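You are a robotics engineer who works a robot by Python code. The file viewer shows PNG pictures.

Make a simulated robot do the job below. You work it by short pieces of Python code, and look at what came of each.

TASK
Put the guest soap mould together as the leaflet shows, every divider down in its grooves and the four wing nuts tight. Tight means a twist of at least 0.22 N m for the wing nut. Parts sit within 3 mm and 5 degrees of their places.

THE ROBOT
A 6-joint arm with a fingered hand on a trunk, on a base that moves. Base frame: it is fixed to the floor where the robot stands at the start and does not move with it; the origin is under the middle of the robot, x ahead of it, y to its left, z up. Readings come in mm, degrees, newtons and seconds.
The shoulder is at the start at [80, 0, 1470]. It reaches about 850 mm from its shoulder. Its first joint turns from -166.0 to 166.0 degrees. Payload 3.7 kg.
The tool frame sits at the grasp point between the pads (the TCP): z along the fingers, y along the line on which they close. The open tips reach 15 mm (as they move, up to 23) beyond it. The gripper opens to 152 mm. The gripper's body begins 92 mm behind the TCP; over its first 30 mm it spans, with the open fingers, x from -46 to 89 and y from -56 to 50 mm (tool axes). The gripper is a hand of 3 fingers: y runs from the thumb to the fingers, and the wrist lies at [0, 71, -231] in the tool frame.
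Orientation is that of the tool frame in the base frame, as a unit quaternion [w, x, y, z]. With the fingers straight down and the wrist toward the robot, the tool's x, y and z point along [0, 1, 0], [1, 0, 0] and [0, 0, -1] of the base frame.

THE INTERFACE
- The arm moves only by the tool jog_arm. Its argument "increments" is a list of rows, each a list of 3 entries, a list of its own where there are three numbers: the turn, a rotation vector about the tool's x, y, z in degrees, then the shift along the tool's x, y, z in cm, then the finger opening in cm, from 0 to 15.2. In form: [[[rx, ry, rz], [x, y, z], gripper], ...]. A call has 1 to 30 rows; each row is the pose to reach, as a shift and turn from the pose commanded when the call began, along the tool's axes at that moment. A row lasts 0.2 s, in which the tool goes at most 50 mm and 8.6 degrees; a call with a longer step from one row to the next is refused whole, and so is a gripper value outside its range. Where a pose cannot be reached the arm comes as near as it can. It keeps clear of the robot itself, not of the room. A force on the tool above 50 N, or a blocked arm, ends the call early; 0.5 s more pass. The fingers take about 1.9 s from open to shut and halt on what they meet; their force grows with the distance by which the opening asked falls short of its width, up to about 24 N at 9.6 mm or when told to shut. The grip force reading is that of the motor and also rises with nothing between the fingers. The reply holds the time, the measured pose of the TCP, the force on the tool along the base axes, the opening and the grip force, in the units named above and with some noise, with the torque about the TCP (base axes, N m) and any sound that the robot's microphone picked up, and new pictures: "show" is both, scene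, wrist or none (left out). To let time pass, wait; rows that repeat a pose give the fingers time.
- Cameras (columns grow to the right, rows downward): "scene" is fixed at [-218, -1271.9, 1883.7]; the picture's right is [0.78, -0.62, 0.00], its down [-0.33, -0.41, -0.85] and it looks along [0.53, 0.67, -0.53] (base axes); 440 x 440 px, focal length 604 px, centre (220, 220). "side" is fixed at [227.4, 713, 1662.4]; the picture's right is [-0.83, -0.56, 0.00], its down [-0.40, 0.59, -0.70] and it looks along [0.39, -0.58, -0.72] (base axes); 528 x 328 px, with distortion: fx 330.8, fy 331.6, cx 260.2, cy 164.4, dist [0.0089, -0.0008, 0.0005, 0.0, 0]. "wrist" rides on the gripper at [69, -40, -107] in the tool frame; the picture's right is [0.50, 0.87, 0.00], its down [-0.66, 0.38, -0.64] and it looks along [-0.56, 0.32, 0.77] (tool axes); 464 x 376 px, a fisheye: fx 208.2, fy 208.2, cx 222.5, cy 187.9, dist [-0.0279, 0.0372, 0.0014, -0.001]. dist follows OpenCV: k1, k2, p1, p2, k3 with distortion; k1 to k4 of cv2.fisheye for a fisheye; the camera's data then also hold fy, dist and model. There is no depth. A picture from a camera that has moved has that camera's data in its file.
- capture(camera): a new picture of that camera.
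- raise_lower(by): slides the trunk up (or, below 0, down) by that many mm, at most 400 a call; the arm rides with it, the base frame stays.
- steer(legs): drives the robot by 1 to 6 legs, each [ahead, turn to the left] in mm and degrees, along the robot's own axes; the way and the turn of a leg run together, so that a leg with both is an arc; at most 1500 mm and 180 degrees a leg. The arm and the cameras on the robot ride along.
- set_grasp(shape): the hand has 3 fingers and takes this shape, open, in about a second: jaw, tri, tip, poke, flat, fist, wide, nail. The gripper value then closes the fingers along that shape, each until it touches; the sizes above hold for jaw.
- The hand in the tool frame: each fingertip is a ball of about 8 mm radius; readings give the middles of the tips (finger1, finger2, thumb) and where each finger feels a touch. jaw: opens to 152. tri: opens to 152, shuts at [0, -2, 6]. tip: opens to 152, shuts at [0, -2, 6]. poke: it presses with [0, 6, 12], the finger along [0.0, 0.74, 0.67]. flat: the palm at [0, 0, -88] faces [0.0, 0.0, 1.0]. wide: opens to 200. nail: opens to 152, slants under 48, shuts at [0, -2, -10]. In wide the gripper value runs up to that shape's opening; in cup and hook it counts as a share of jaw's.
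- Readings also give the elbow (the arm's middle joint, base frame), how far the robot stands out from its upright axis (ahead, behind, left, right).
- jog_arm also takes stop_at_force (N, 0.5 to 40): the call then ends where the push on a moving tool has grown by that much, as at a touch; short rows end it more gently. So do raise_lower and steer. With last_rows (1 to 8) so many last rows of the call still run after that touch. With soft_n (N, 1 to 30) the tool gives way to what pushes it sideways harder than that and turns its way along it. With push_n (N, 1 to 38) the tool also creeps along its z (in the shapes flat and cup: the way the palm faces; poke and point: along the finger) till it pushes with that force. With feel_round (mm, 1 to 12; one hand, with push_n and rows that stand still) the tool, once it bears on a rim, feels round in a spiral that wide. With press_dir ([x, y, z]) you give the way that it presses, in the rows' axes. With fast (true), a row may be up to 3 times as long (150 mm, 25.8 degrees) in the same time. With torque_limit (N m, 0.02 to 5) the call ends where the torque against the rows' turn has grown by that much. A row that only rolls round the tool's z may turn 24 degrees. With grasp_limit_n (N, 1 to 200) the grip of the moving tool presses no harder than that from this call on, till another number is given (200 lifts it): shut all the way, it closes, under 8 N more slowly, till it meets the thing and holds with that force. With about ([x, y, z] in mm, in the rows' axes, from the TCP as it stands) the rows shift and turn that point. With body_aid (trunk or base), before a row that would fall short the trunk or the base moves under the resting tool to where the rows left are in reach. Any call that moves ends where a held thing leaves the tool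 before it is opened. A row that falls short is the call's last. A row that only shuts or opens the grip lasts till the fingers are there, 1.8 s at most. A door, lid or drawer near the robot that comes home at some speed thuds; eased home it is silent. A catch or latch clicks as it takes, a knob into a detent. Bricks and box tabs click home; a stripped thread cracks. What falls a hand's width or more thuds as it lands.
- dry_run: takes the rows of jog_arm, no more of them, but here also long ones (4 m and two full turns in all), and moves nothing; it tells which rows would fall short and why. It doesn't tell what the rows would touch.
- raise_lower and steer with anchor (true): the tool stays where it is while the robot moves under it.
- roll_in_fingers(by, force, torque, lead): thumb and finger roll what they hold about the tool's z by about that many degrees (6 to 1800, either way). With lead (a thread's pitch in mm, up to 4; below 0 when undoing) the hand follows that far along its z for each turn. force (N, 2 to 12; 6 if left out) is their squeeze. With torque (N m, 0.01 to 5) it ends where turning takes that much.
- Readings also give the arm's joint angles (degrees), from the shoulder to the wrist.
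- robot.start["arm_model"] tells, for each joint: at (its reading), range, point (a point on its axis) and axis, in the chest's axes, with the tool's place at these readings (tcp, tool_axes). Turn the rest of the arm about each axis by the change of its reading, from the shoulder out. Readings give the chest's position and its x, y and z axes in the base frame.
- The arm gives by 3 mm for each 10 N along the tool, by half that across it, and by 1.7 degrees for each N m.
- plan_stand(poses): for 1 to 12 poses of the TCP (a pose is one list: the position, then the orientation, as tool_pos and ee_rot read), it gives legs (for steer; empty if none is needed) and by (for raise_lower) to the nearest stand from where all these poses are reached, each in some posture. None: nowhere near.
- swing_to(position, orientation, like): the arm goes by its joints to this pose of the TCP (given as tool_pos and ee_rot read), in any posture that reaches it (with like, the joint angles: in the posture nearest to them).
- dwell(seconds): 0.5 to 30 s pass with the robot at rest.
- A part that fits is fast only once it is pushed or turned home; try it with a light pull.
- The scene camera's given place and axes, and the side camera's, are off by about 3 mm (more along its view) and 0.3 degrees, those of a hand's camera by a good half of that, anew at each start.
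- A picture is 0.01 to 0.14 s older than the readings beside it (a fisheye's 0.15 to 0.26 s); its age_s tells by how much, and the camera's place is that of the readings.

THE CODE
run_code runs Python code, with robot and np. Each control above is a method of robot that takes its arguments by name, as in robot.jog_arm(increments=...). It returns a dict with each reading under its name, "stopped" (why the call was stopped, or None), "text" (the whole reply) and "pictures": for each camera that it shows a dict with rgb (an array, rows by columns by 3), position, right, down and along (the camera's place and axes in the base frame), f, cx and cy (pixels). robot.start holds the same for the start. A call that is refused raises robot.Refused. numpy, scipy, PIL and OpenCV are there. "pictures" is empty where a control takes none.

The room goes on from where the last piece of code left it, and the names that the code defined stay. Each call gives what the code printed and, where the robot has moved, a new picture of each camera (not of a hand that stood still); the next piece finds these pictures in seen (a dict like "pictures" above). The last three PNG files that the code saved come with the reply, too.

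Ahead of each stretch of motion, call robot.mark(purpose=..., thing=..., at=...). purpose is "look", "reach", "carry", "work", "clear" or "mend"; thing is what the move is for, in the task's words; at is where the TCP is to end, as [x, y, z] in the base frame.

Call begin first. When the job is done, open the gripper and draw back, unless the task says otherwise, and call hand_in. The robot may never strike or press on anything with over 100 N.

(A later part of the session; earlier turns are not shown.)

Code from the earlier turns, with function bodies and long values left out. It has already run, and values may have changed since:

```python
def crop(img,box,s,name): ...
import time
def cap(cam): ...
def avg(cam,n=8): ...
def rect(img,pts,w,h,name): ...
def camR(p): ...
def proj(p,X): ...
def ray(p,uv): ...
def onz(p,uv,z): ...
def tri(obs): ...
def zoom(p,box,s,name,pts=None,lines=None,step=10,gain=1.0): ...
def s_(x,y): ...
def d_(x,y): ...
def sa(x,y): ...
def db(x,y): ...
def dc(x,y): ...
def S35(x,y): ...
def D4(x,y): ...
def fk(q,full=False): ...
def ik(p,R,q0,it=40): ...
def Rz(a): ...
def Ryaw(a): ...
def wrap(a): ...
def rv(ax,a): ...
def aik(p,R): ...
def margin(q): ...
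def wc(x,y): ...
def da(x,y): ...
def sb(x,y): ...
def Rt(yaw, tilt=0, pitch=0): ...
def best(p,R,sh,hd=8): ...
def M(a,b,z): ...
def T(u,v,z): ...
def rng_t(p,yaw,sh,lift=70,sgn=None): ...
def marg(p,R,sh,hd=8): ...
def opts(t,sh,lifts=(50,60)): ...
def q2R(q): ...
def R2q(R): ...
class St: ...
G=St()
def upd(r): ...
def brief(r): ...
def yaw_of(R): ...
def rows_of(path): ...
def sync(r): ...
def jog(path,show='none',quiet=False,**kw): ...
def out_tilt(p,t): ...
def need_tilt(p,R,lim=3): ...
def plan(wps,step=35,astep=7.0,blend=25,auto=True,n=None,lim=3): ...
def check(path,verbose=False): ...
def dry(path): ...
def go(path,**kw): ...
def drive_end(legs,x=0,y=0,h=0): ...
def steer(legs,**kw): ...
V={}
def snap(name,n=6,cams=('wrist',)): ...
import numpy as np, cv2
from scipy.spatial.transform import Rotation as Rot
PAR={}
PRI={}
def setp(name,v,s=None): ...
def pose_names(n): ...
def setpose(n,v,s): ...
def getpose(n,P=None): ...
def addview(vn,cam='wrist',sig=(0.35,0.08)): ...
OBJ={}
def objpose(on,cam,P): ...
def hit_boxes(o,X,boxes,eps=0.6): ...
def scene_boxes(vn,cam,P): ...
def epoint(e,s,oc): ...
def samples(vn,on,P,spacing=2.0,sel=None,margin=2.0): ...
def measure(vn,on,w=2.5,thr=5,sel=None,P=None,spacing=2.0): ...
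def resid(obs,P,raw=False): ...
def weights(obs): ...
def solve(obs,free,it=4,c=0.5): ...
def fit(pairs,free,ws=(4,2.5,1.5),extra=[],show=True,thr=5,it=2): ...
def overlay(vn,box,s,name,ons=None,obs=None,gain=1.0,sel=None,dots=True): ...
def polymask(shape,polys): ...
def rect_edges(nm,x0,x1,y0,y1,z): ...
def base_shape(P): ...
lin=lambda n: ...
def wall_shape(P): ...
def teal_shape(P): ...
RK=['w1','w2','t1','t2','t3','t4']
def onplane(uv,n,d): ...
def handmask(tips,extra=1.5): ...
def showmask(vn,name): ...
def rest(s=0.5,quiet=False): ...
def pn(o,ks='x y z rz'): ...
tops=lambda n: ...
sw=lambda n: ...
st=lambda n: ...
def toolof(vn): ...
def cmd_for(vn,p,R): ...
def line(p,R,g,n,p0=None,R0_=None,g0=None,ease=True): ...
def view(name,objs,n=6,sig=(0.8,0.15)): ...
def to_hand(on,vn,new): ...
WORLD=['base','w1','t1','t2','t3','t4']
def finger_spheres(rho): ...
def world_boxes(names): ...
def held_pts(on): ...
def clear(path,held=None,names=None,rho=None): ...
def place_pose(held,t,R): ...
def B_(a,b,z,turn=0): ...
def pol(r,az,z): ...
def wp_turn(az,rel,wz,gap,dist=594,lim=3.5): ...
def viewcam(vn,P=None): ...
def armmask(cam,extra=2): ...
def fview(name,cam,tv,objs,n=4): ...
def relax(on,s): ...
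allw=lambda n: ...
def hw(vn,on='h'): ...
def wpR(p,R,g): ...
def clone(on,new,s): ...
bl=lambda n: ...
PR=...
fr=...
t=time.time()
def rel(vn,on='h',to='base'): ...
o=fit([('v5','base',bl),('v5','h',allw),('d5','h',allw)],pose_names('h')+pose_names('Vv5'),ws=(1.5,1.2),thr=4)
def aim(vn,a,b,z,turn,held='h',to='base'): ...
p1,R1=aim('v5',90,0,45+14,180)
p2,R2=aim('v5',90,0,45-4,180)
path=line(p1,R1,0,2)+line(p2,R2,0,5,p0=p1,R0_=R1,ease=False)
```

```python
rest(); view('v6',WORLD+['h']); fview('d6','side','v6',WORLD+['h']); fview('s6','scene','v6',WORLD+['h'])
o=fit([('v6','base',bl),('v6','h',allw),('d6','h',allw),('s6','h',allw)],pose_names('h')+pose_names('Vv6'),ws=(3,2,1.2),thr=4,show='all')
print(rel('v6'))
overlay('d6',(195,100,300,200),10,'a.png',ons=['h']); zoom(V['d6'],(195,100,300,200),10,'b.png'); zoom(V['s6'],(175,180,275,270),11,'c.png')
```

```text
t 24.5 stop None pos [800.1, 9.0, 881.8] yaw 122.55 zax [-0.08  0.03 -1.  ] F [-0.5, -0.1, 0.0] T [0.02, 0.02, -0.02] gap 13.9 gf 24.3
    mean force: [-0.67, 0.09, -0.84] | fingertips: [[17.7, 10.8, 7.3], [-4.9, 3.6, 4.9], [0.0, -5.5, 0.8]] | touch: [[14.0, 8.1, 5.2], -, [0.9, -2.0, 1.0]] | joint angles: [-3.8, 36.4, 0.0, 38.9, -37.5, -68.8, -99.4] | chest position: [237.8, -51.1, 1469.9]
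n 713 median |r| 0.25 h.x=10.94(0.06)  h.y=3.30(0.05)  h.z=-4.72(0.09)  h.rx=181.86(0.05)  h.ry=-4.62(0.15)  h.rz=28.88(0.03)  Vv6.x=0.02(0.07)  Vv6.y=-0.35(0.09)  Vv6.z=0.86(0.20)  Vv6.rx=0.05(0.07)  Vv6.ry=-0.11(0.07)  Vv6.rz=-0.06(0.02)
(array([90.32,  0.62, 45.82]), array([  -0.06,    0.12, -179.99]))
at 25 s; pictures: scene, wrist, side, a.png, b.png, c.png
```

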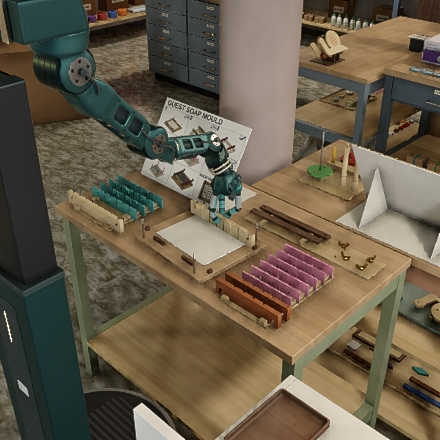

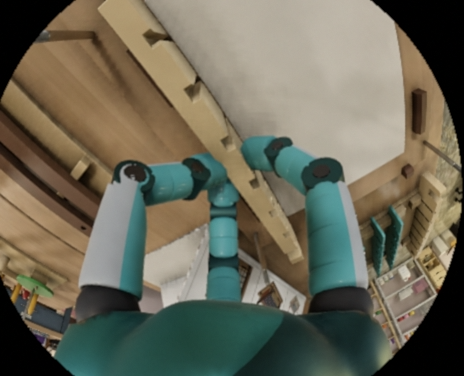

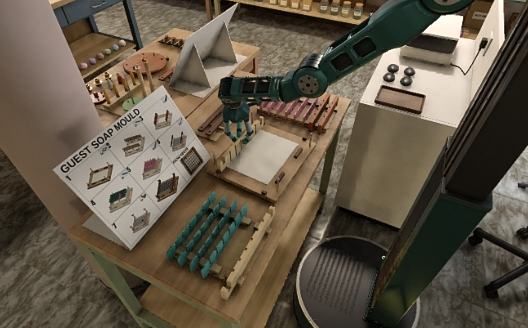

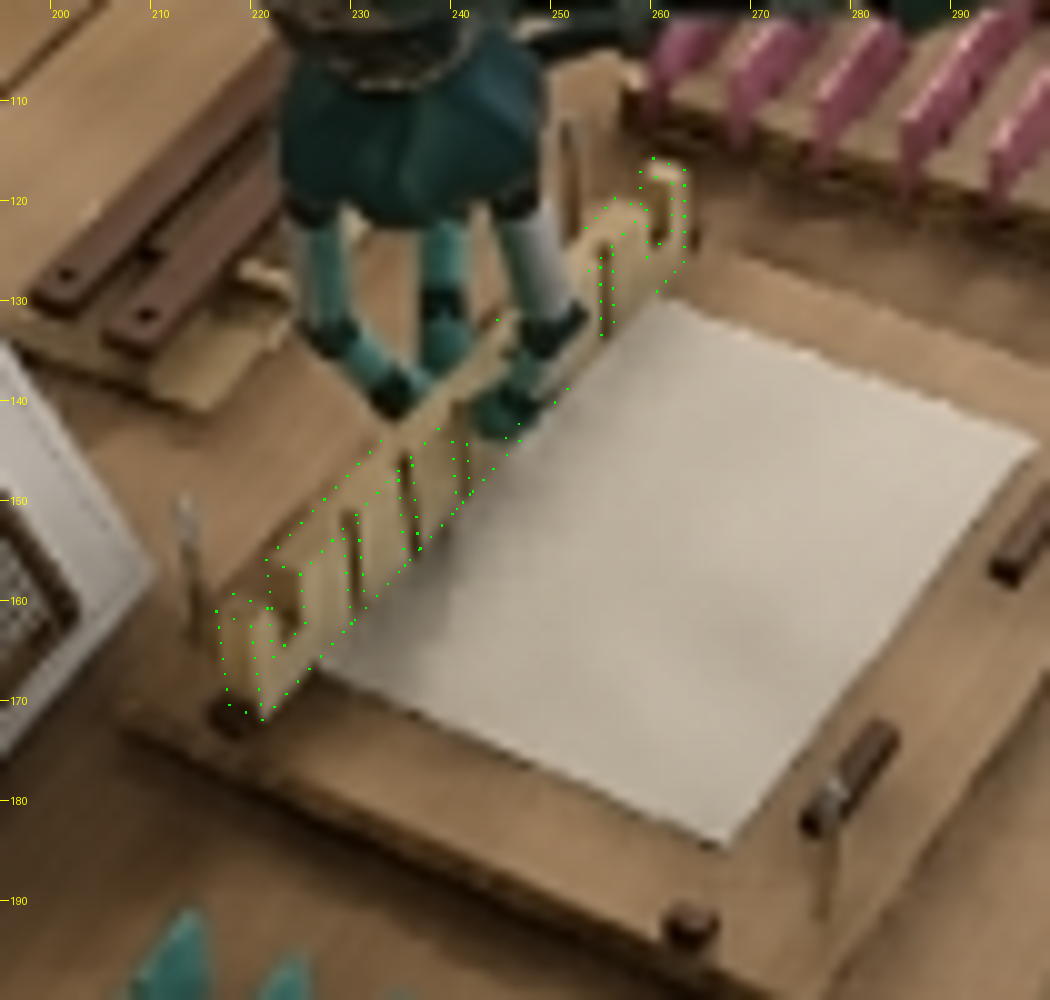

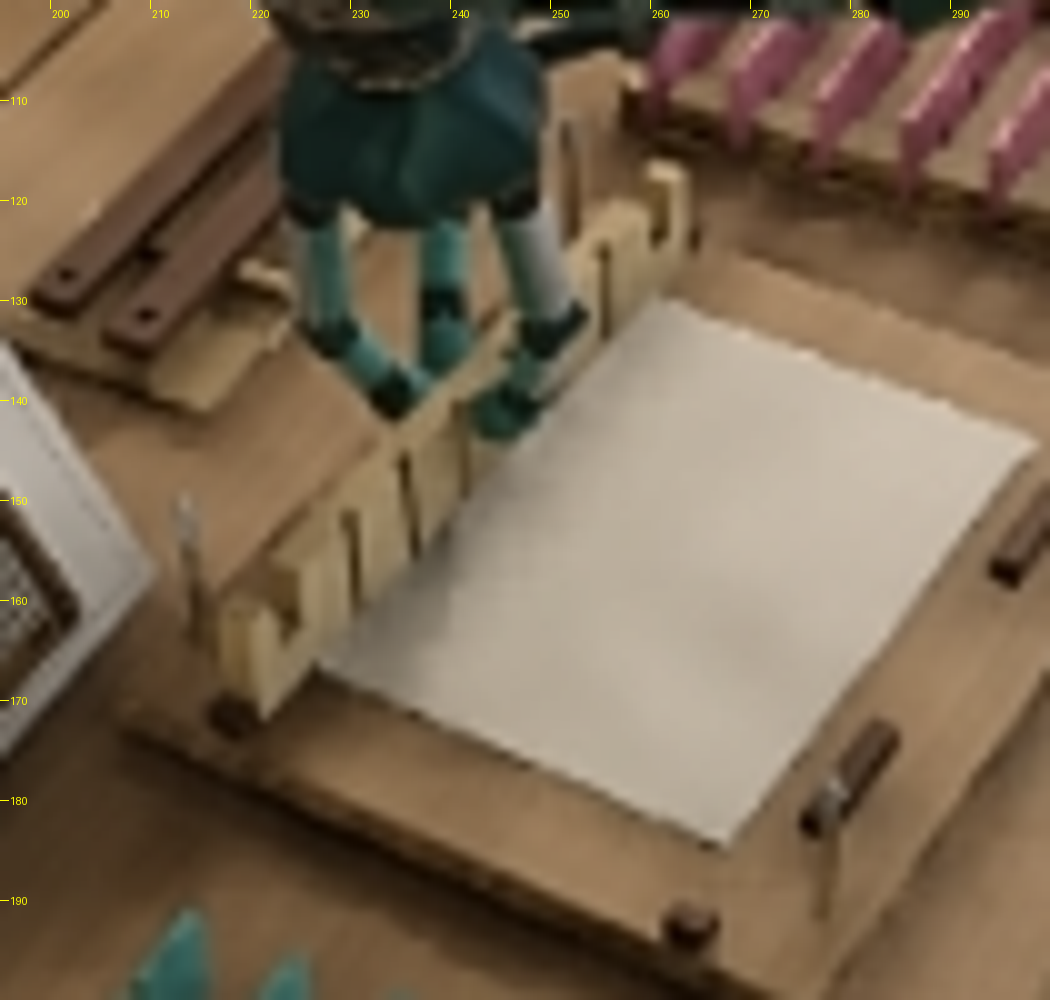

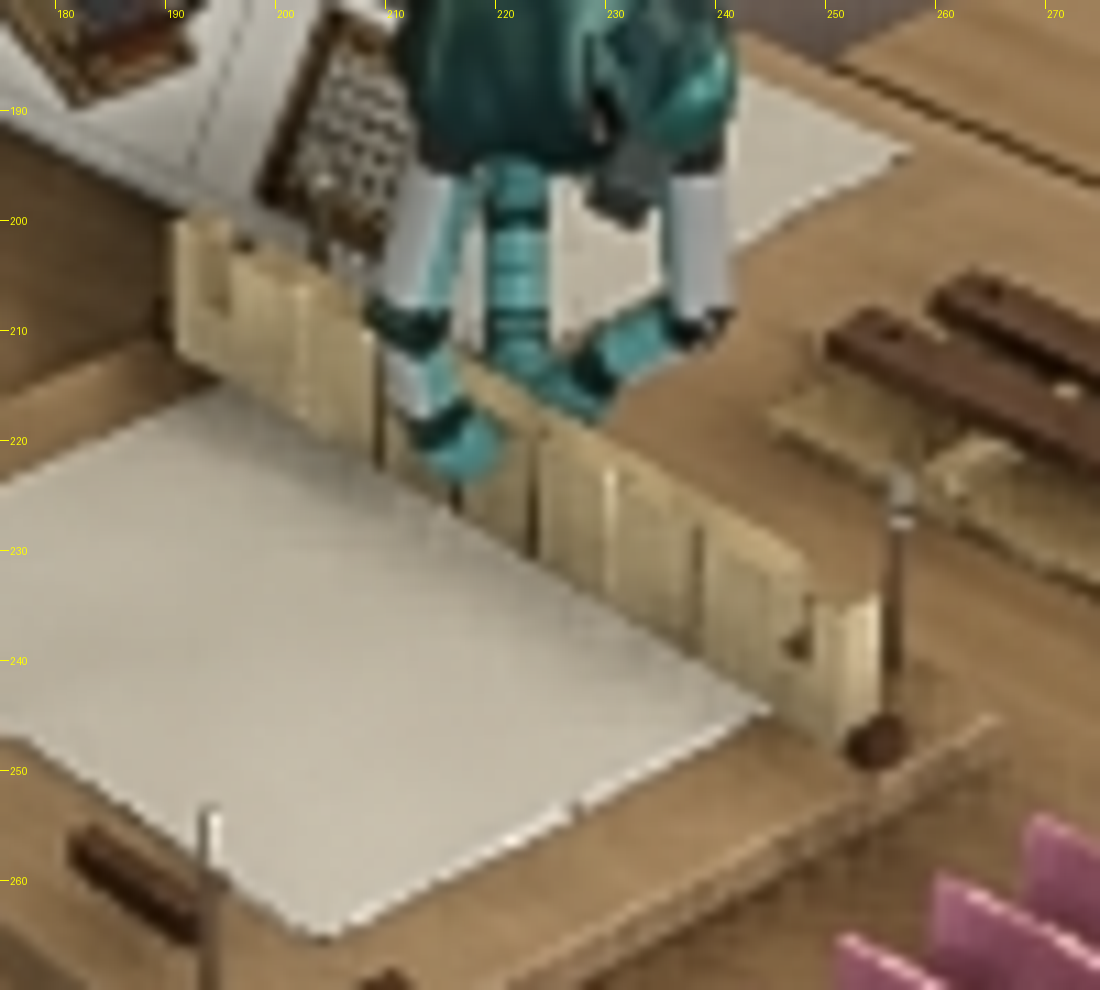

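```python
clone('h','h6',[1,1,1,1,1,1])
for k in('v6','d6','s6'): V[k]['objs']=WORLD+['h6']
setpose('wF',[90,0,45,0,0,180],[1,1,2,.3,1,.3]); OBJ['wF']=dict(shape=wall_shape,frame='base'); WORLD=WORLD+['wF']
robot.mark(purpose='clear',thing='first side wall',at=list(G.p+[0,0,40]))
r=jog([(G.p,G.R,5.4)])
robot.mark(purpose='reach',thing='second side wall',at=[527,339,867])
t,R=getpose('w1'); n=R[:,0]; tp=t+9.5*n
path=plan([(G.p+[0,0,50],123,5.4),([690,160,945],125,5.4),([tp[0]+8,tp[1]-10,925],127.6,5.2),([tp[0],tp[1],905],127.6,5.2)],blend=40)
check(path,True); clear(path)
```

```text
t 25.7 stop None pos [800.3, 9.1, 881.9] yaw 122.55 zax [-0.08  0.03 -1.  ] F [-0.4, -0.4, 0.5] T [-0.01, 0.0, 0.01] gap 53.6 gf 0.0
    mean force: [-0.05, -0.21, -0.52] | fingertips: [[31.2, 17.8, 6.6], [-30.6, 18.1, 5.3], [-0.3, -35.3, 6.3]] | joint angles: [-3.8, 36.4, 0.0, 38.9, -37.5, -68.7, -99.3] | joints allow a turn about the tool's z of: [10.0, -50.0] | chest position: [237.6, -51.2, 1469.9]
    cmd-meas [-0.2 -0.1 -0.5] [0.16 0.28 0.11]
[800.   9. 898.] 123 tilt 3 5.4 [  -4.   33.   49.  -37.  -73. -102.]
[794.  17. 927.] 123 tilt 1 5.4 [  -6.   28.   63.  -38.  -80. -105.]
[775.  43. 934.] 123 tilt 0 5.4 [ -10.   26.   69.  -39.  -84. -105.]
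[756.  69. 937.] 124 tilt 0 5.4 [ -14.   24.   73.  -39.  -88. -103.]
[737.  96. 939.] 124 tilt 0 5.4 [ -18.   22.   76.  -40.  -92. -101.]
[718. 122. 942.] 124 tilt 0 5.4 [-23.  22.  77. -40. -95. -98.]
[698. 148. 943.] 125 tilt 0 5.4 [-27.  21.  78. -40. -98. -96.]
[677. 173. 943.] 125 tilt 0 5.4 [ -32.   21.   79.  -41. -101.  -92.]
[656. 198. 941.] 126 tilt 0 5.4 [ -36.   21.   78.  -41. -103.  -89.]
[634. 222. 938.] 126 tilt 0 5.3 [ -41.   21.   77.  -40. -105.  -85.]
[612. 246. 935.] 126 tilt 0 5.3 [ -45.   22.   75.  -40. -107.  -81.]
[590. 270. 932.] 127 tilt 0 5.3 [ -49.   24.   72.  -39. -108.  -77.]
[568. 294. 929.] 127 tilt 0 5.2 [ -53.   25.   68.  -38. -109.  -73.]
[546. 318. 925.] 127 tilt 0 5.2 [ -57.   28.   63.  -37. -109.  -68.]
[532. 334. 915.] 128 tilt 0 5.2 [ -60.   30.   57.  -35. -107.  -64.]
[528. 339. 905.] 128 tilt 0 5.2 [ -60.   32.   52.  -35. -105.  -61.]
rows 16 min margin 6.2
10:wF/h 14:wF/h 29:wF/h 35:wF/h 38:wF/h 47:wF/h 60:wF/h 67:t3/h 59:t3/h 54:t2/h 52:t2/h 47:w1/h 40:w1/h 36:w1/h 29:w1/h 22:w1/h
at 26 s; pictures: scene, wrist, side
```

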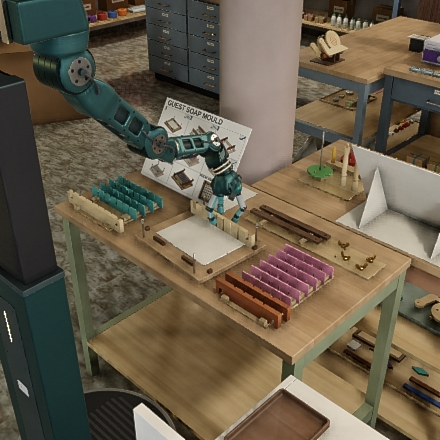

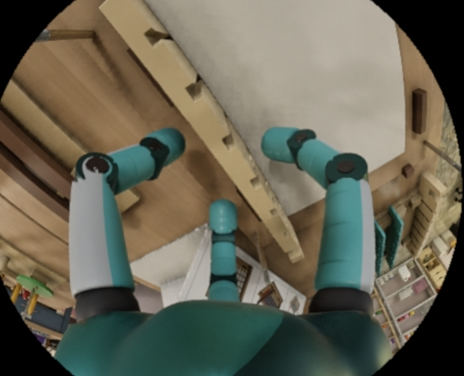

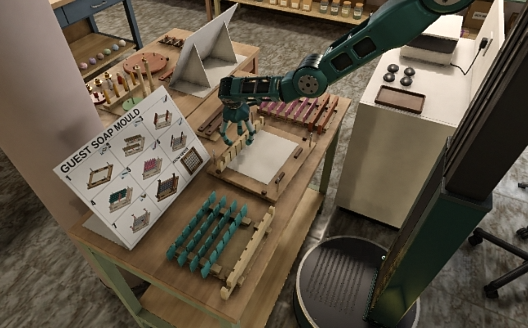

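```python
view('v7',WORLD)
o=fit([('v7','base',bl),('v7','wF',allw)],pose_names('wF')+pose_names('Vv7'),ws=(3,2,1.2),thr=4)
path=plan([(G.p+[0,0,50],123,5.4),([690,160,940],125,5.4),([tp[0]+2,tp[1]-3,922],127.6,5.2),([tp[0],tp[1],867.5],127.6,5.2)],blend=30)
check(path); clear(path)
r=go(path); rest(); view('v8',WORLD)
o=fit([('v8','w1',sw)]+[('v8',k,st) for k in RK[3:]],pose_names('Vv8'),ws=(4,3,2),show='all')
pt,Rt_=toolof('v8'); t,R=getpose('w1'); print(Rt_.T@(t-pt),R.T@(pt-t),yaw_of(Rt_))
overlay('v8',(0,0,464,330),3,'a.png',obs=o)
```

```text
n 725 median |r| 0.34 wF.x=90.13(0.09)  wF.y=0.42(0.12)  wF.z=45.70(0.30)  wF.rx=0.08(0.10)  wF.ry=0.60(0.17)  wF.rz=180.06(0.04)
rows 17 min margin 6.6
10:wF/h 14:wF/h 29:wF/h 32:wF/h 36:wF/h 44:wF/h 56:wF/h 63:t3/h 54:t3/h 50:t2/h 48:t2/h 44:w1/h 37:w1/h 34:w1/h 20:w1/h 8:w1/h 8:w1/h
t 29.5 stop None pos [529.3, 341.3, 865.8] yaw 127.34 zax [ 0.  0. -1.] F [0.3, -0.1, -0.4] T [0.02, 0.01, 0.03] gap 51.6 gf 0.2
    fingertips: [[30.8, 18.4, 6.7], [-30.5, 17.1, 6.2], [0.3, -33.8, 5.8]] | joint angles: [-60.4, 36.5, 0.0, 34.2, -33.4, -93.6, -53.7] | joints allow a turn about the tool's z of: [10.0, -100.0] | chest position: [237.4, -50.7, 1469.9]
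    cmd-meas [-1.54 -2.13  1.7 ] [-0.04  0.11  0.26]
t 30.0 stop None pos [529.5, 341.4, 866.1] yaw 127.45 zax [ 0.  0. -1.] F [0.8, 0.2, -0.2] T [0.01, -0.01, 0.0] gap 51.6 gf 0.0
    mean force: [-0.13, -0.16, 0.17] | fingertips: [[30.8, 18.4, 6.7], [-30.5, 17.1, 6.2], [0.3, -33.8, 5.8]] | joint angles: [-60.4, 36.5, 0.0, 34.3, -33.4, -93.6, -53.8] | chest position: [237.6, -50.9, 1469.9]
n 680 median |r| 0.23 Vv8.x=0.61(0.04)  Vv8.y=-0.29(0.04)  Vv8.z=0.62(0.08)  Vv8.rx=-0.03(0.03)  Vv8.ry=0.32(0.03)  Vv8.rz=0.02(0.02)
[11.26  5.6  -8.68] [12.52  0.77 -8.73] 127.5124544657276
at 30 s; pictures: scene, wrist, side, a.png
```

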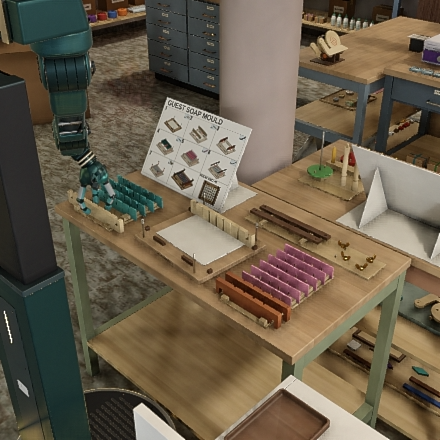

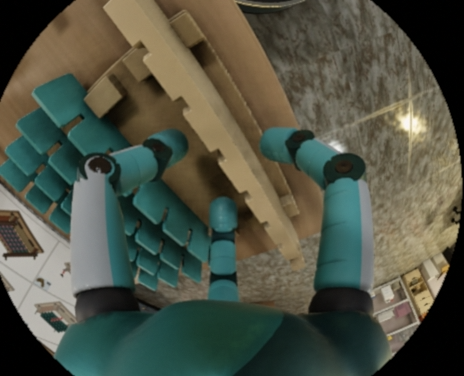

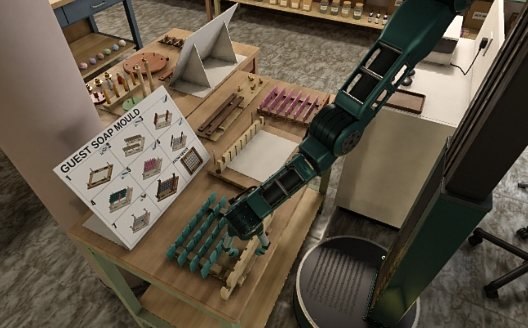

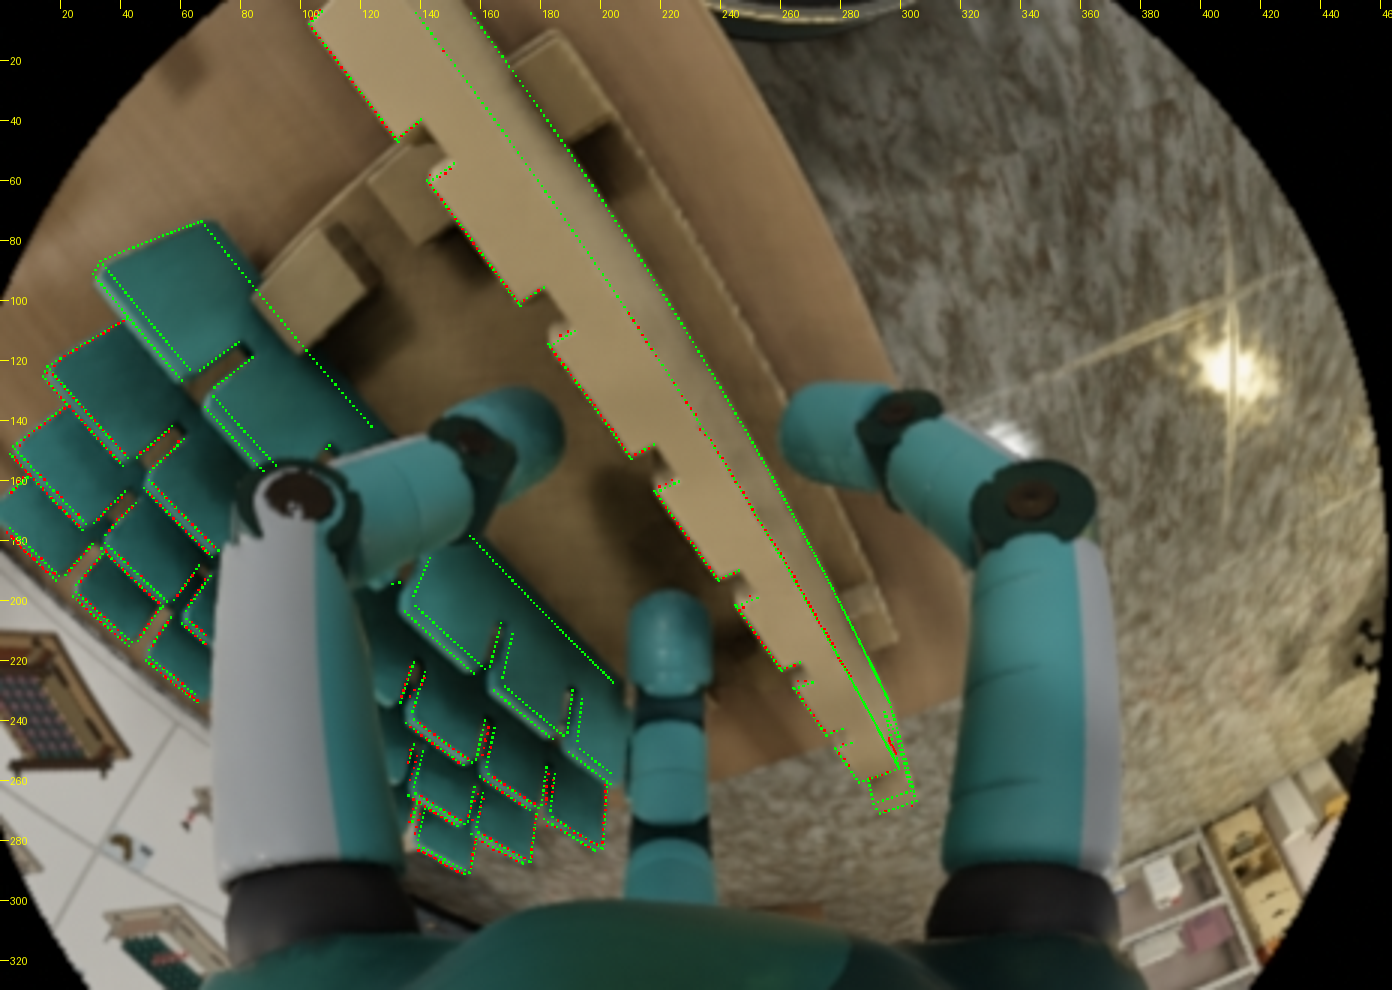

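```python
def vsync(vn):
    G.p,G.R=toolof(vn); V[vn]['cmd']=(G.p.copy(),G.R.copy())
vsync('v8')
tp=t+10*n+[0,0,-8]
r=jog([(tp,G.R,3.8),(tp,G.R,0),(tp,G.R,0),(tp,G.R,0)])
robot.mark(purpose='carry',thing='second side wall',at=[621,-5,877])
r=jog(line(G.p+[0,0,22],G.R,0,3),stop_at_force=8)
```

```text
t 32.2 stop None pos [526.1, 339.1, 866.8] yaw 127.45 zax [ 0.  0. -1.] F [-0.2, 0.1, -0.2] T [0.04, 0.04, -0.02] gap 17.4 gf 23.8
    mean force: [-0.48, 0.04, -0.2] | fingertips: [[18.0, 10.5, 6.2], [-6.5, 3.8, 2.0], [0.0, -7.4, 1.0]] | touch: [[13.7, 8.1, 6.1], [-1.7, 4.3, 5.9], [3.1, -3.8, 0.8]] | joint angles: [-60.6, 35.3, 0.0, 36.7, -33.3, -94.8, -54.3] | joints allow a turn about the tool's z of: [10.0, -100.0] | chest position: [237.6, -50.8, 1469.9]
    cmd-meas [ 2.16  0.14 -0.82] [0.   0.32 0.06]
t 33.5 stop None pos [527.3, 339.7, 890.3] yaw 127.45 zax [ 0.  0. -1.] F [1.1, -0.5, -0.8] T [-0.01, -0.02, 0.01] gap 17.5 gf 24.5
    fingertips: [[18.0, 10.5, 6.2], [-6.0, 3.2, 2.0], [0.0, -7.4, 1.0]] | touch: [[13.8, 7.8, 6.7], [-1.8, 3.8, 5.1], [3.0, -2.9, 2.4]] | joint angles: [-60.6, 32.4, 0.0, 47.5, -34.0, -101.3, -58.7] | joints allow a turn about the tool's z of: [40.0, -100.0] | chest position: [237.5, -50.8, 1469.9]
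    cmd-meas [ 0.96 -0.46 -2.32] [0.   0.32 0.06]
at 34 s; pictures: scene, wrist, side
```

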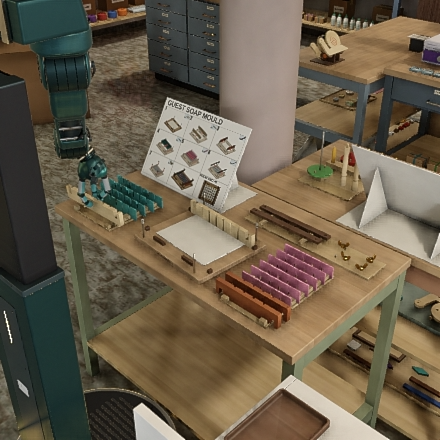

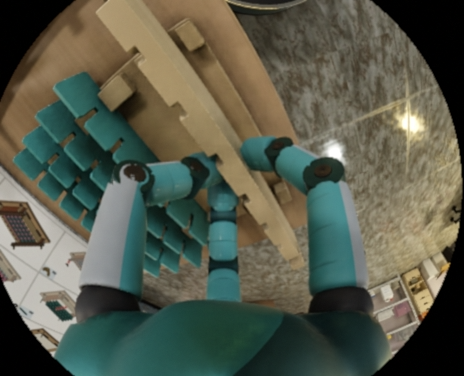

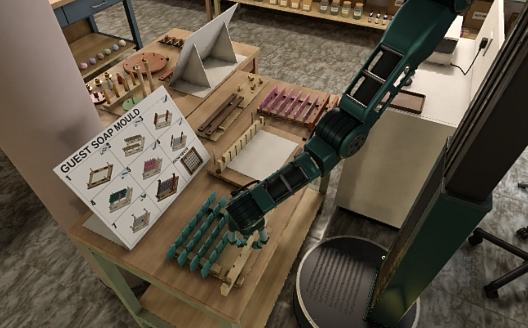

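```python
WORLD.remove('w1')
view('v9',WORLD+['h'])
setpose('h',[9.5,5,-8,180,-1,30],[3,3,3,6,6,6]); 
# start from the wall as it stood in the rack
setpose('w1l',[PAR['w1.x'],PAR['w1.y'],PAR['w1.z']+22,0,0,PAR['w1.rz']],[3]*6); OBJ['w1l']=dict(shape=wall_shape); to_hand('w1l','v9','h')
o=fit([('v9','h',allw)],pose_names('h'),ws=(5,4,3,2,1.2),thr=4); print(hw('v9'))
overlay('v9',(60,0,330,300),4.4,'a.png',ons=['h'],obs=o)
pp,pR=place_pose('h',*B_(-90,0,45.7+20,0)); print(pp,yaw_of(pR),pR[:,2])
path=plan([(G.p+[0,0,40],127.5,0),wpR(pp+[-22,300,38],pR,0),wpR(pp+[-3,60,40],pR,0),wpR(pp,pR,0)],blend=30)
check(path,True); clear(path,'h')
```

```text
n 326 median |r| 0.15 h.x=9.52(0.05)  h.y=5.72(0.05)  h.z=-10.22(0.08)  h.rx=178.52(0.06)  h.ry=3.29(0.14)  h.rz=-150.71(0.03)
(array([516.32, 336.36, 899.22]), array([-1.37, -3.43,  8.2 ]))
[621.34  -5.27 895.5 ] 122.90111417734914 [-0.06  0.02 -1.  ]
[528. 339. 905.] 128 tilt 0 0.0 [ -60.   32.   52.  -34. -104.  -61.]
[544. 329. 928.] 126 tilt 1 0.0 [ -57.   30.   60.  -35. -109.  -67.]
[572. 312. 931.] 125 tilt 2 0.0 [ -53.   30.   62.  -35. -108.  -70.]
[595. 288. 933.] 123 tilt 3 0.0 [ -48.   29.   65.  -35. -108.  -74.]
[602. 256. 934.] 123 tilt 4 0.0 [ -45.   24.   72.  -36. -109.  -79.]
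[605. 222. 934.] 123 tilt 4 0.0 [ -41.   20.   80.  -37. -109.  -83.]
[608. 189. 934.] 123 tilt 4 0.0 [ -38.   15.   86.  -38. -109.  -87.]
[610. 155. 935.] 123 tilt 4 0.0 [ -34.   12.   92.  -38. -108.  -92.]
[613. 122. 935.] 123 tilt 4 0.0 [ -30.    8.   96.  -39. -106.  -96.]
[616.  88. 935.] 123 tilt 4 0.0 [ -25.    5.  100.  -38. -104. -100.]
[618.  55. 931.] 123 tilt 4 0.0 [ -20.    3.  102.  -38. -101. -104.]
[620.  25. 916.] 123 tilt 4 0.0 [ -14.    1.  101.  -37.  -95. -106.]
[621.   4. 902.] 123 tilt 4 0.0 [ -11.   -0.  100.  -36.  -91. -108.]
[621.  -5. 895.] 123 tilt 4 0.0 [  -9.   -1.   99.  -36.  -89. -108.]
rows 14 min margin 5.6
31:table/p 51:table/p 33:t1/p 27:stud/p 19:stud/p 21:stud/p 21:stud/p 22:stud/p 22:stud/h 22:stud/h 23:stud/p 23:stud/p 23:stud/p 17:base/p
at 34 s; pictures: a.png
```

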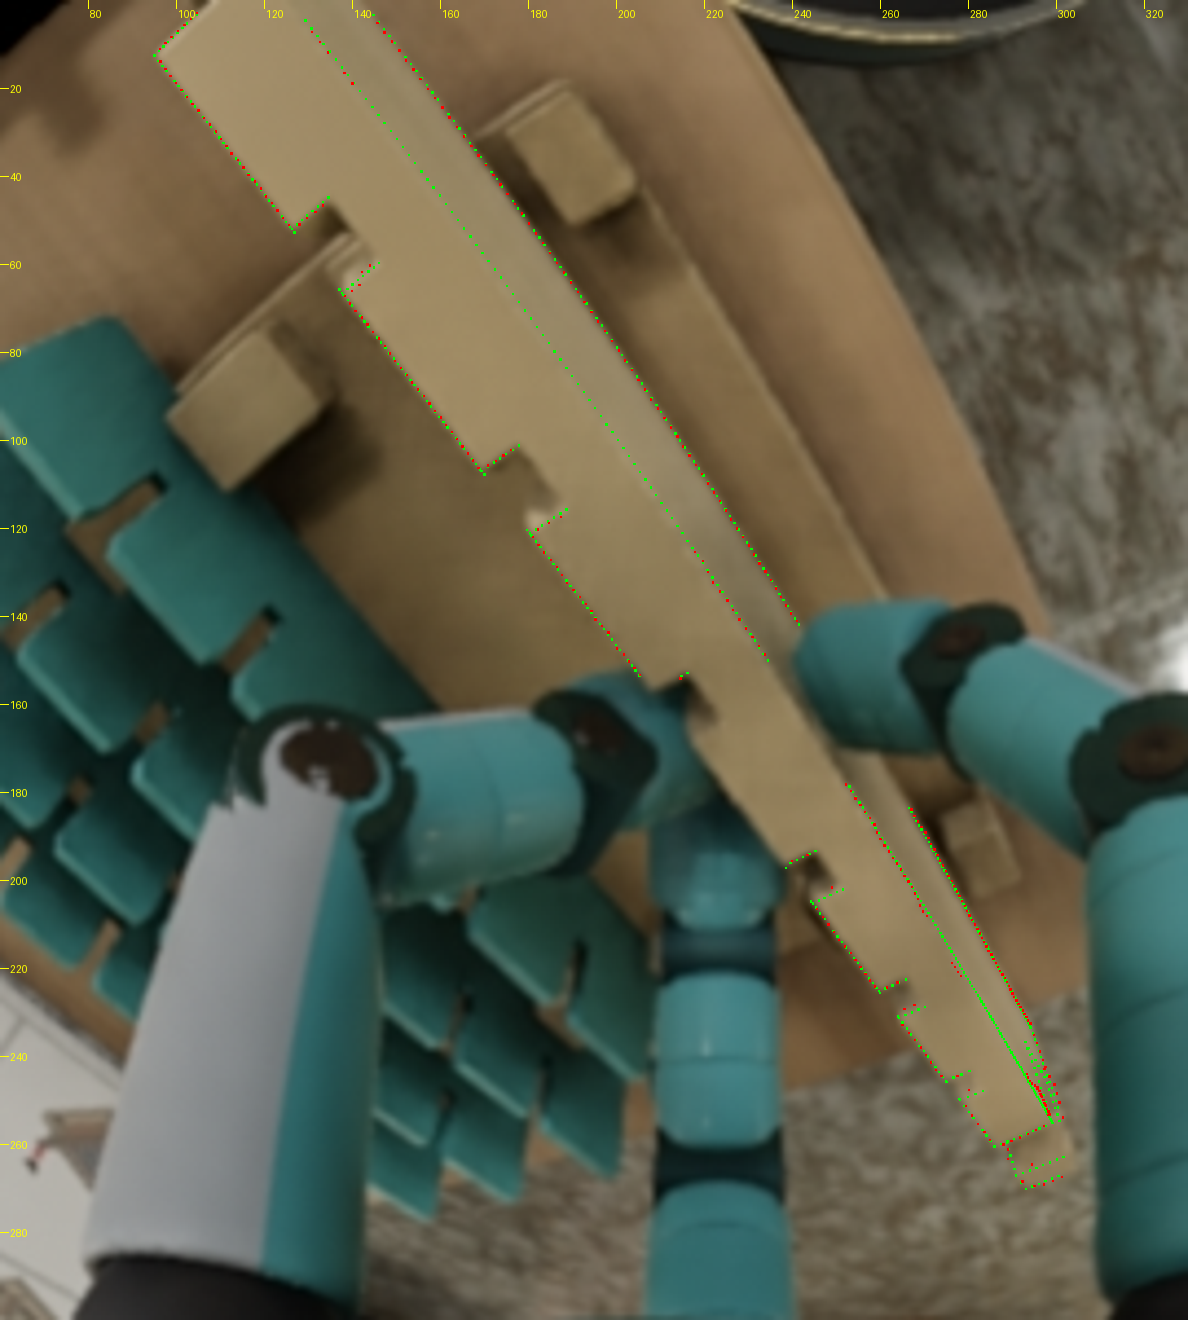

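```python
r=go(path)
if not r['stopped']:
    rest(); view('v10',WORLD+['h']); fview('d10','side','v10',WORLD+['h']); fview('s10','scene','v10',WORLD+['h'])
    o=fit([('v10','base',bl),('v10','wF',sw)],pose_names('Vv10'),ws=(4,3,2),thr=5,show='all')
    o=fit([('v10','base',bl),('v10','wF',sw),('v10','h',allw),('d10','h',allw),('s10','h',allw)],pose_names('h')+pose_names('Vv10'),ws=(2,1.2),thr=4,show='all')
    print(rel('v10')); overlay('v10',(0,0,464,330),3,'a.png',ons=['h','base','wF'],obs=o)
```

```text
t 36.8 stop None pos [620.4, -6.8, 896.3] yaw 123.13 zax [-0.05  0.02 -1.  ] F [-0.1, -0.8, -2.2] T [0.03, -0.03, 0.02] gap 17.5 gf 24.5
    fingertips: [[18.0, 10.5, 6.2], [-6.0, 3.2, 2.0], [0.0, -7.4, 1.0]] | touch: [[14.0, 8.1, 5.6], [-2.3, 4.2, 6.4], [2.5, -2.7, 1.4]] | joint angles: [-8.9, -1.7, 0.0, 100.0, -36.1, -88.5, -108.6] | joints allow a turn about the tool's z of: [40.0, -50.0] | chest position: [237.9, -51.2, 1469.9]
    cmd-meas [ 0.94  1.53 -0.8 ] [ 0.01  0.38 -0.23]
t 37.3 stop None pos [620.2, -6.4, 896.5] yaw 123.03 zax [-0.05  0.02 -1.  ] F [-0.5, 0.6, -1.2] T [0.0, 0.02, 0.02] gap 17.5 gf 23.6
    mean force: [-0.05, -0.01, -1.25] | fingertips: [[18.0, 10.5, 6.2], [-6.0, 3.2, 2.0], [0.0, -7.4, 1.0]] | touch: [[14.6, 7.7, 6.3], [-1.9, 4.6, 6.5], [2.2, -2.9, 0.8]] | joint angles: [-9.0, -1.8, 0.0, 100.0, -36.2, -88.5, -108.5] | chest position: [237.8, -51.2, 1469.9]
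n 249 median |r| 0.15 Vv10.x=0.20(0.30)  Vv10.y=1.07(0.24)  Vv10.z=0.48(0.28)  Vv10.rx=-0.20(0.07)  Vv10.ry=0.02(0.10)  Vv10.rz=0.03(0.07)
n 762 median |r| 0.21 h.x=9.48(0.05)  h.y=5.70(0.05)  h.z=-10.21(0.08)  h.rx=178.47(0.05)  h.ry=3.29(0.14)  h.rz=-150.95(0.03)  Vv10.x=0.35(0.14)  Vv10.y=1.12(0.14)  Vv10.z=0.46(0.19)  Vv10.rx=-0.20(0.05)  Vv10.ry=0.02(0.06)  Vv10.rz=0.03(0.04)
(array([-90.65,  -0.15,  66.56]), array([-0.17, -0.61,  0.5 ]))
at 37 s; pictures: scene, wrist, side, a.png
```

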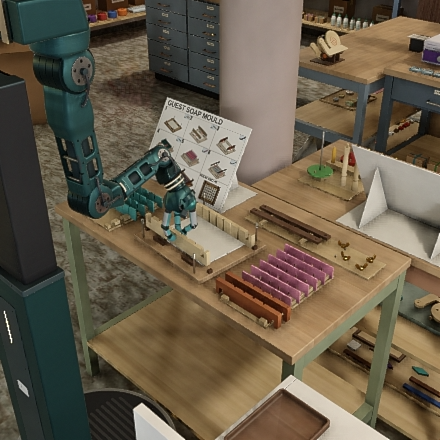

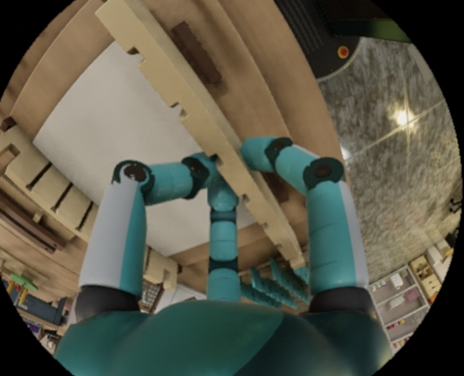

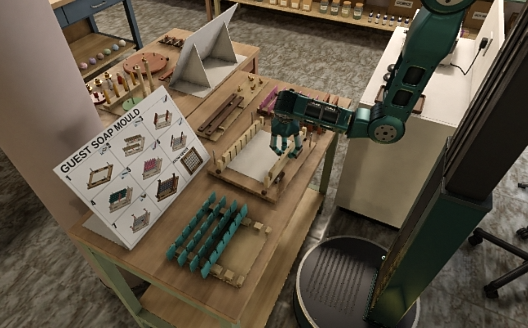

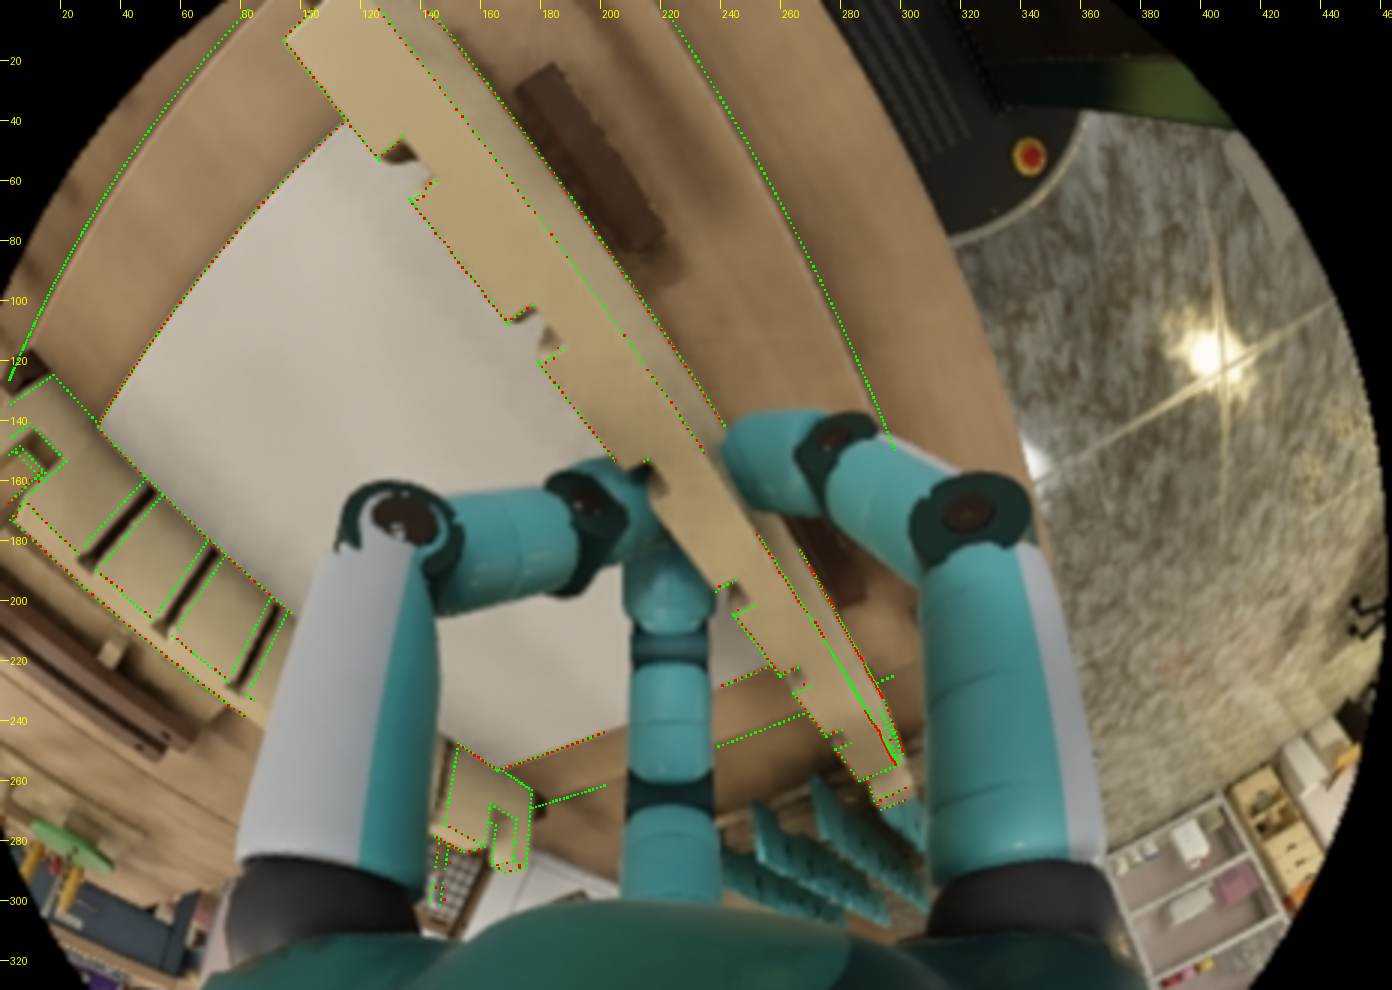

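```python
vsync('v10')
p1,R1=aim('v10',-90.1,0.2,45+14,0); p2,R2=aim('v10',-90.1,0.2,45-3,0)
path=line(p1,R1,0,2)+line(p2,R2,0,5,p0=p1,R0_=R1,ease=False)
r=jog(path,stop_at_force=4)
rest(); view('v11',WORLD+['h'])
o=fit([('v11','base',bl),('v11','wF',sw),('v11','h',allw)],pose_names('h')+pose_names('Vv11'),ws=(3,2,1.2),thr=4,show='all')
print(rel('v11'))
```

```text
t 39.4 stop stopped in row 7: the force on the tool changed by as much as was asked; the commanded pose now lies on the row's line, as far along as the tool got pos [620.3, -5.4, 874.7] yaw 122.77 zax [-0.06  0.02 -1.  ] F [-0.4, 0.7, -0.9] T [-0.01, -0.01, -0.04] gap 17.6 gf 24.3
    fingertips: [[18.0, 10.5, 6.2], [-6.0, 3.2, 2.0], [0.1, -6.0, 0.9]] | touch: [[14.7, 8.1, 5.8], [-2.8, 3.3, 6.0], [2.0, -2.8, 1.0]] | joint angles: [-8.8, -1.0, 0.0, 94.5, -36.2, -85.6, -105.8] | joints allow a turn about the tool's z of: [50.0, -50.0] | chest position: [237.7, -50.7, 1469.9] | stopped in row 7: the force on the tool changed by as much as was asked; the commanded pose now lies on the row's line, as far along as the tool got
    cmd-meas [0. 0. 0.] [0. 0. 0.]
t 39.9 stop None pos [620.3, -5.4, 874.7] yaw 122.77 zax [-0.06  0.02 -1.  ] F [-0.1, 1.3, -1.0] T [0.01, -0.01, -0.02] gap 17.6 gf 23.9
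    mean force: [-0.44, 1.34, -0.86] | fingertips: [[18.0, 10.5, 6.2], [-6.0, 3.2, 2.0], [0.1, -6.0, 0.9]] | touch: [[13.9, 7.4, 6.1], [-1.9, 3.2, 5.6], [2.2, -3.7, -0.1]] | joint angles: [-8.8, -0.9, 0.0, 94.5, -36.2, -85.6, -105.8] | chest position: [237.7, -50.8, 1469.9]
n 636 median |r| 0.16 h.x=9.51(0.05)  h.y=5.80(0.05)  h.z=-10.35(0.08)  h.rx=178.43(0.05)  h.ry=3.36(0.14)  h.rz=-150.90(0.03)  Vv11.x=0.52(0.35)  Vv11.y=0.18(0.21)  Vv11.z=0.25(0.24)  Vv11.rx=-0.14(0.07)  Vv11.ry=0.03(0.10)  Vv11.rz=-0.07(0.08)
(array([-89.52,  -0.06,  45.66]), array([-0.27,  0.19, -0.1 ]))
at 40 s; pictures: scene, wrist, side
```

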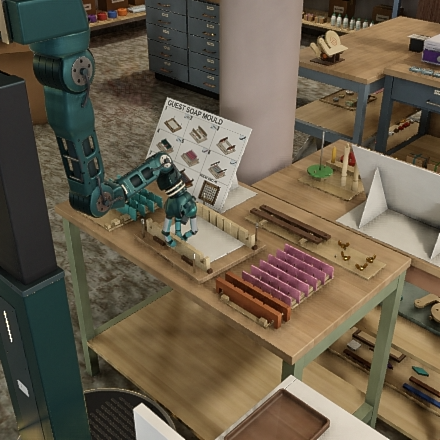

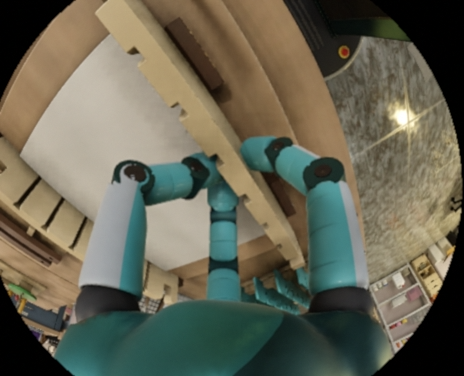

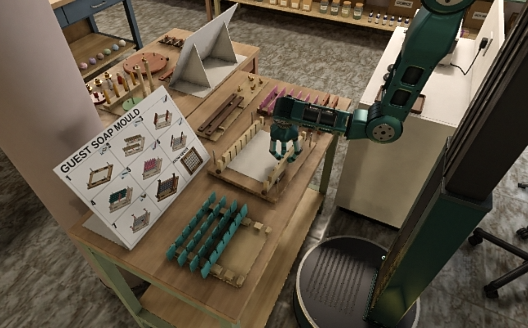

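```python
clone('h','h11',[1]*6); V['v11']['objs']=WORLD+['h11']
setpose('wN',[-89.8,0,45.7,0,0,0],[.7,.7,.5,.2,1,.2]); OBJ['wN']=dict(shape=wall_shape,frame='base'); WORLD=WORLD+['wN']
for k,v_,s_0 in (('EL',109.2,3),('PL',87,3),('En',7.5,1)): setp(k,v_,s_0)
PAR['DH']=40
def end_shape(P):
    t,L,H,n,Y,d,pt=P['Wt'],P['EL'],P['WH'],P['En'],90.1,22,P['pitch']
    E=[('top.x0',(-t,-L,0),(-t,L,0))]
    ys=[-L-5]+[pt*(k-1.5) for k in range(4)]+[L+5]
    for a,b in zip(ys[:-1],ys[1:]): E.append(('top.x1',(t,a+5,0),(t,b-5,0)))
    for s in(-1,1):
        E+=[('topend',(-t,s*L,0),(t,s*L,0)),('botend',(-t,s*L,-H),(t,s*L,-H)),('bot',(s*t,-Y+n+2,-H),(s*t,Y-n-2,-H))]
        for sx in(-1,1):
            E+=[('botear',(sx*t,s*(Y+n+2),-H),(sx*t,s*L,-H)),('vend',(sx*t,s*L,0),(sx*t,s*L,-H)),('vnotch',(sx*t,s*(Y-n),-H+5),(sx*t,s*(Y-n),-d)),('vnotch',(sx*t,s*(Y+n),-H+5),(sx*t,s*(Y+n),-d)),('notchbot',(sx*t,s*(Y-n),-d),(sx*t,s*(Y+n),-d))]
    for k in range(4):
        y=pt*(k-1.5)
        for s in(-1,1): E+=[('groove',(t,y+s*2.5,-6),(t,y+s*2.5,-H)),('gtop',(t,y+s*P['Gw'],0),(t-P['Gd'],y+s*P['Gw'],0))]
    return E,[((-t,-L,-d),(t,L,0)),((-t,-Y+n,-H),(t,Y-n,-d+1)),((-t,Y+n,-H),(t,L,-d+1)),((-t,-L,-H),(t,-Y-n,-d+1))]
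def pink_shape(P):
    t,L,H,pt=P['Dt'],P['PL'],P['DH'],P['pitch']; E=[]
    ys=[-L-3]+[pt*(k-1.5) for k in range(4)]+[L+3]
    for s in(-1,1):
        for a,b in zip(ys[:-1],ys[1:]): E.append(('bot',(s*t,a+5,-H),(s*t,b-5,-H)))
        E+=[('top.x%d'%(s>0),(s*t,-L,0),(s*t,L,0)),('topend',(-t,s*L,0),(t,s*L,0))]
        for sx in(-1,1): E.append(('vend',(sx*t,s*L,0),(sx*t,s*L,-H)))
        for k in range(4):
            for sy in(-1,1): y=pt*(k-1.5)+sy*P['Sw']; E.append(('slot',(s*t,y,-H/2),(s*t,y,-H+4)))
    return E,[((-t,-L,-H),(t,L,0))]
for i in range(2): setpose('e%d'%(i+1),[609.5+37.8*i,-335+5*i,874.2,0,0,7.7],[4,4,.5,.1,.3,1]); OBJ['e%d'%(i+1)]=dict(shape=end_shape)
for i in range(6): setpose('p%d'%(i+1),[685.1+37.8*i,-324.8+5.1*i,869.2,0,0,7.7],[4,4,.5,.1,.3,1]); OBJ['p%d'%(i+1)]=dict(shape=pink_shape)
RK2=['e1','e2']+['p%d'%i for i in range(1,7)]
for k in('S0','D0'): V[k]['objs']=V[k]['objs']+RK2
se=lambda n:n.startswith(('top','vend'))
o=fit([(v,k,se) for v in('S0','D0') for k in RK2],sum([pn(k) for k in RK2],[]),ws=(1.5,1.2),thr=6)
overlay('S0',(205,235,345,335),9,'a.png',ons=RK2); overlay('D0',(250,75,345,145),12,'b.png',ons=RK2)
```

```text
n 760 median |r| 0.29 e1.x=609.78(0.25)  e1.y=-333.77(0.37)  e1.z=875.46(0.32)  e1.rz=7.94(0.13)  e2.x=646.74(0.27)  e2.y=-328.55(0.38)  e2.z=875.61(0.33)  e2.rz=8.08(0.15)  p1.x=684.13(0.33)  p1.y=-324.23(0.50)  p1.z=869.54(0.41)  p1.rz=7.94(0.23)  p2.x=722.71(0.34)  p2.y=-316.17(0.54)  p2.z=869.66(0.39)  p2.rz=7.75(0.26)  p3.x=760.86(0.35)  p3.y=-311.57(0.47)  p3.z=869.46(0.39)  p3.rz=7.41(0.24)  p4.x=798.34(0.37)  p4.y=-305.52(0.50)  p4.z=869.39(0.40)  p4.rz=7.81(0.26)  p5.x=835.44(0.39)  p5.y=-301.72(0.49)  p5.z=869.55(0.40)  p5.rz=7.41(0.27)  p6.x=872.39(0.40)  p6.y=-297.42(0.50)  p6.z=869.54(0.40)  p6.rz=7.97(0.27)
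at 40 s; pictures: a.png, b.png
```

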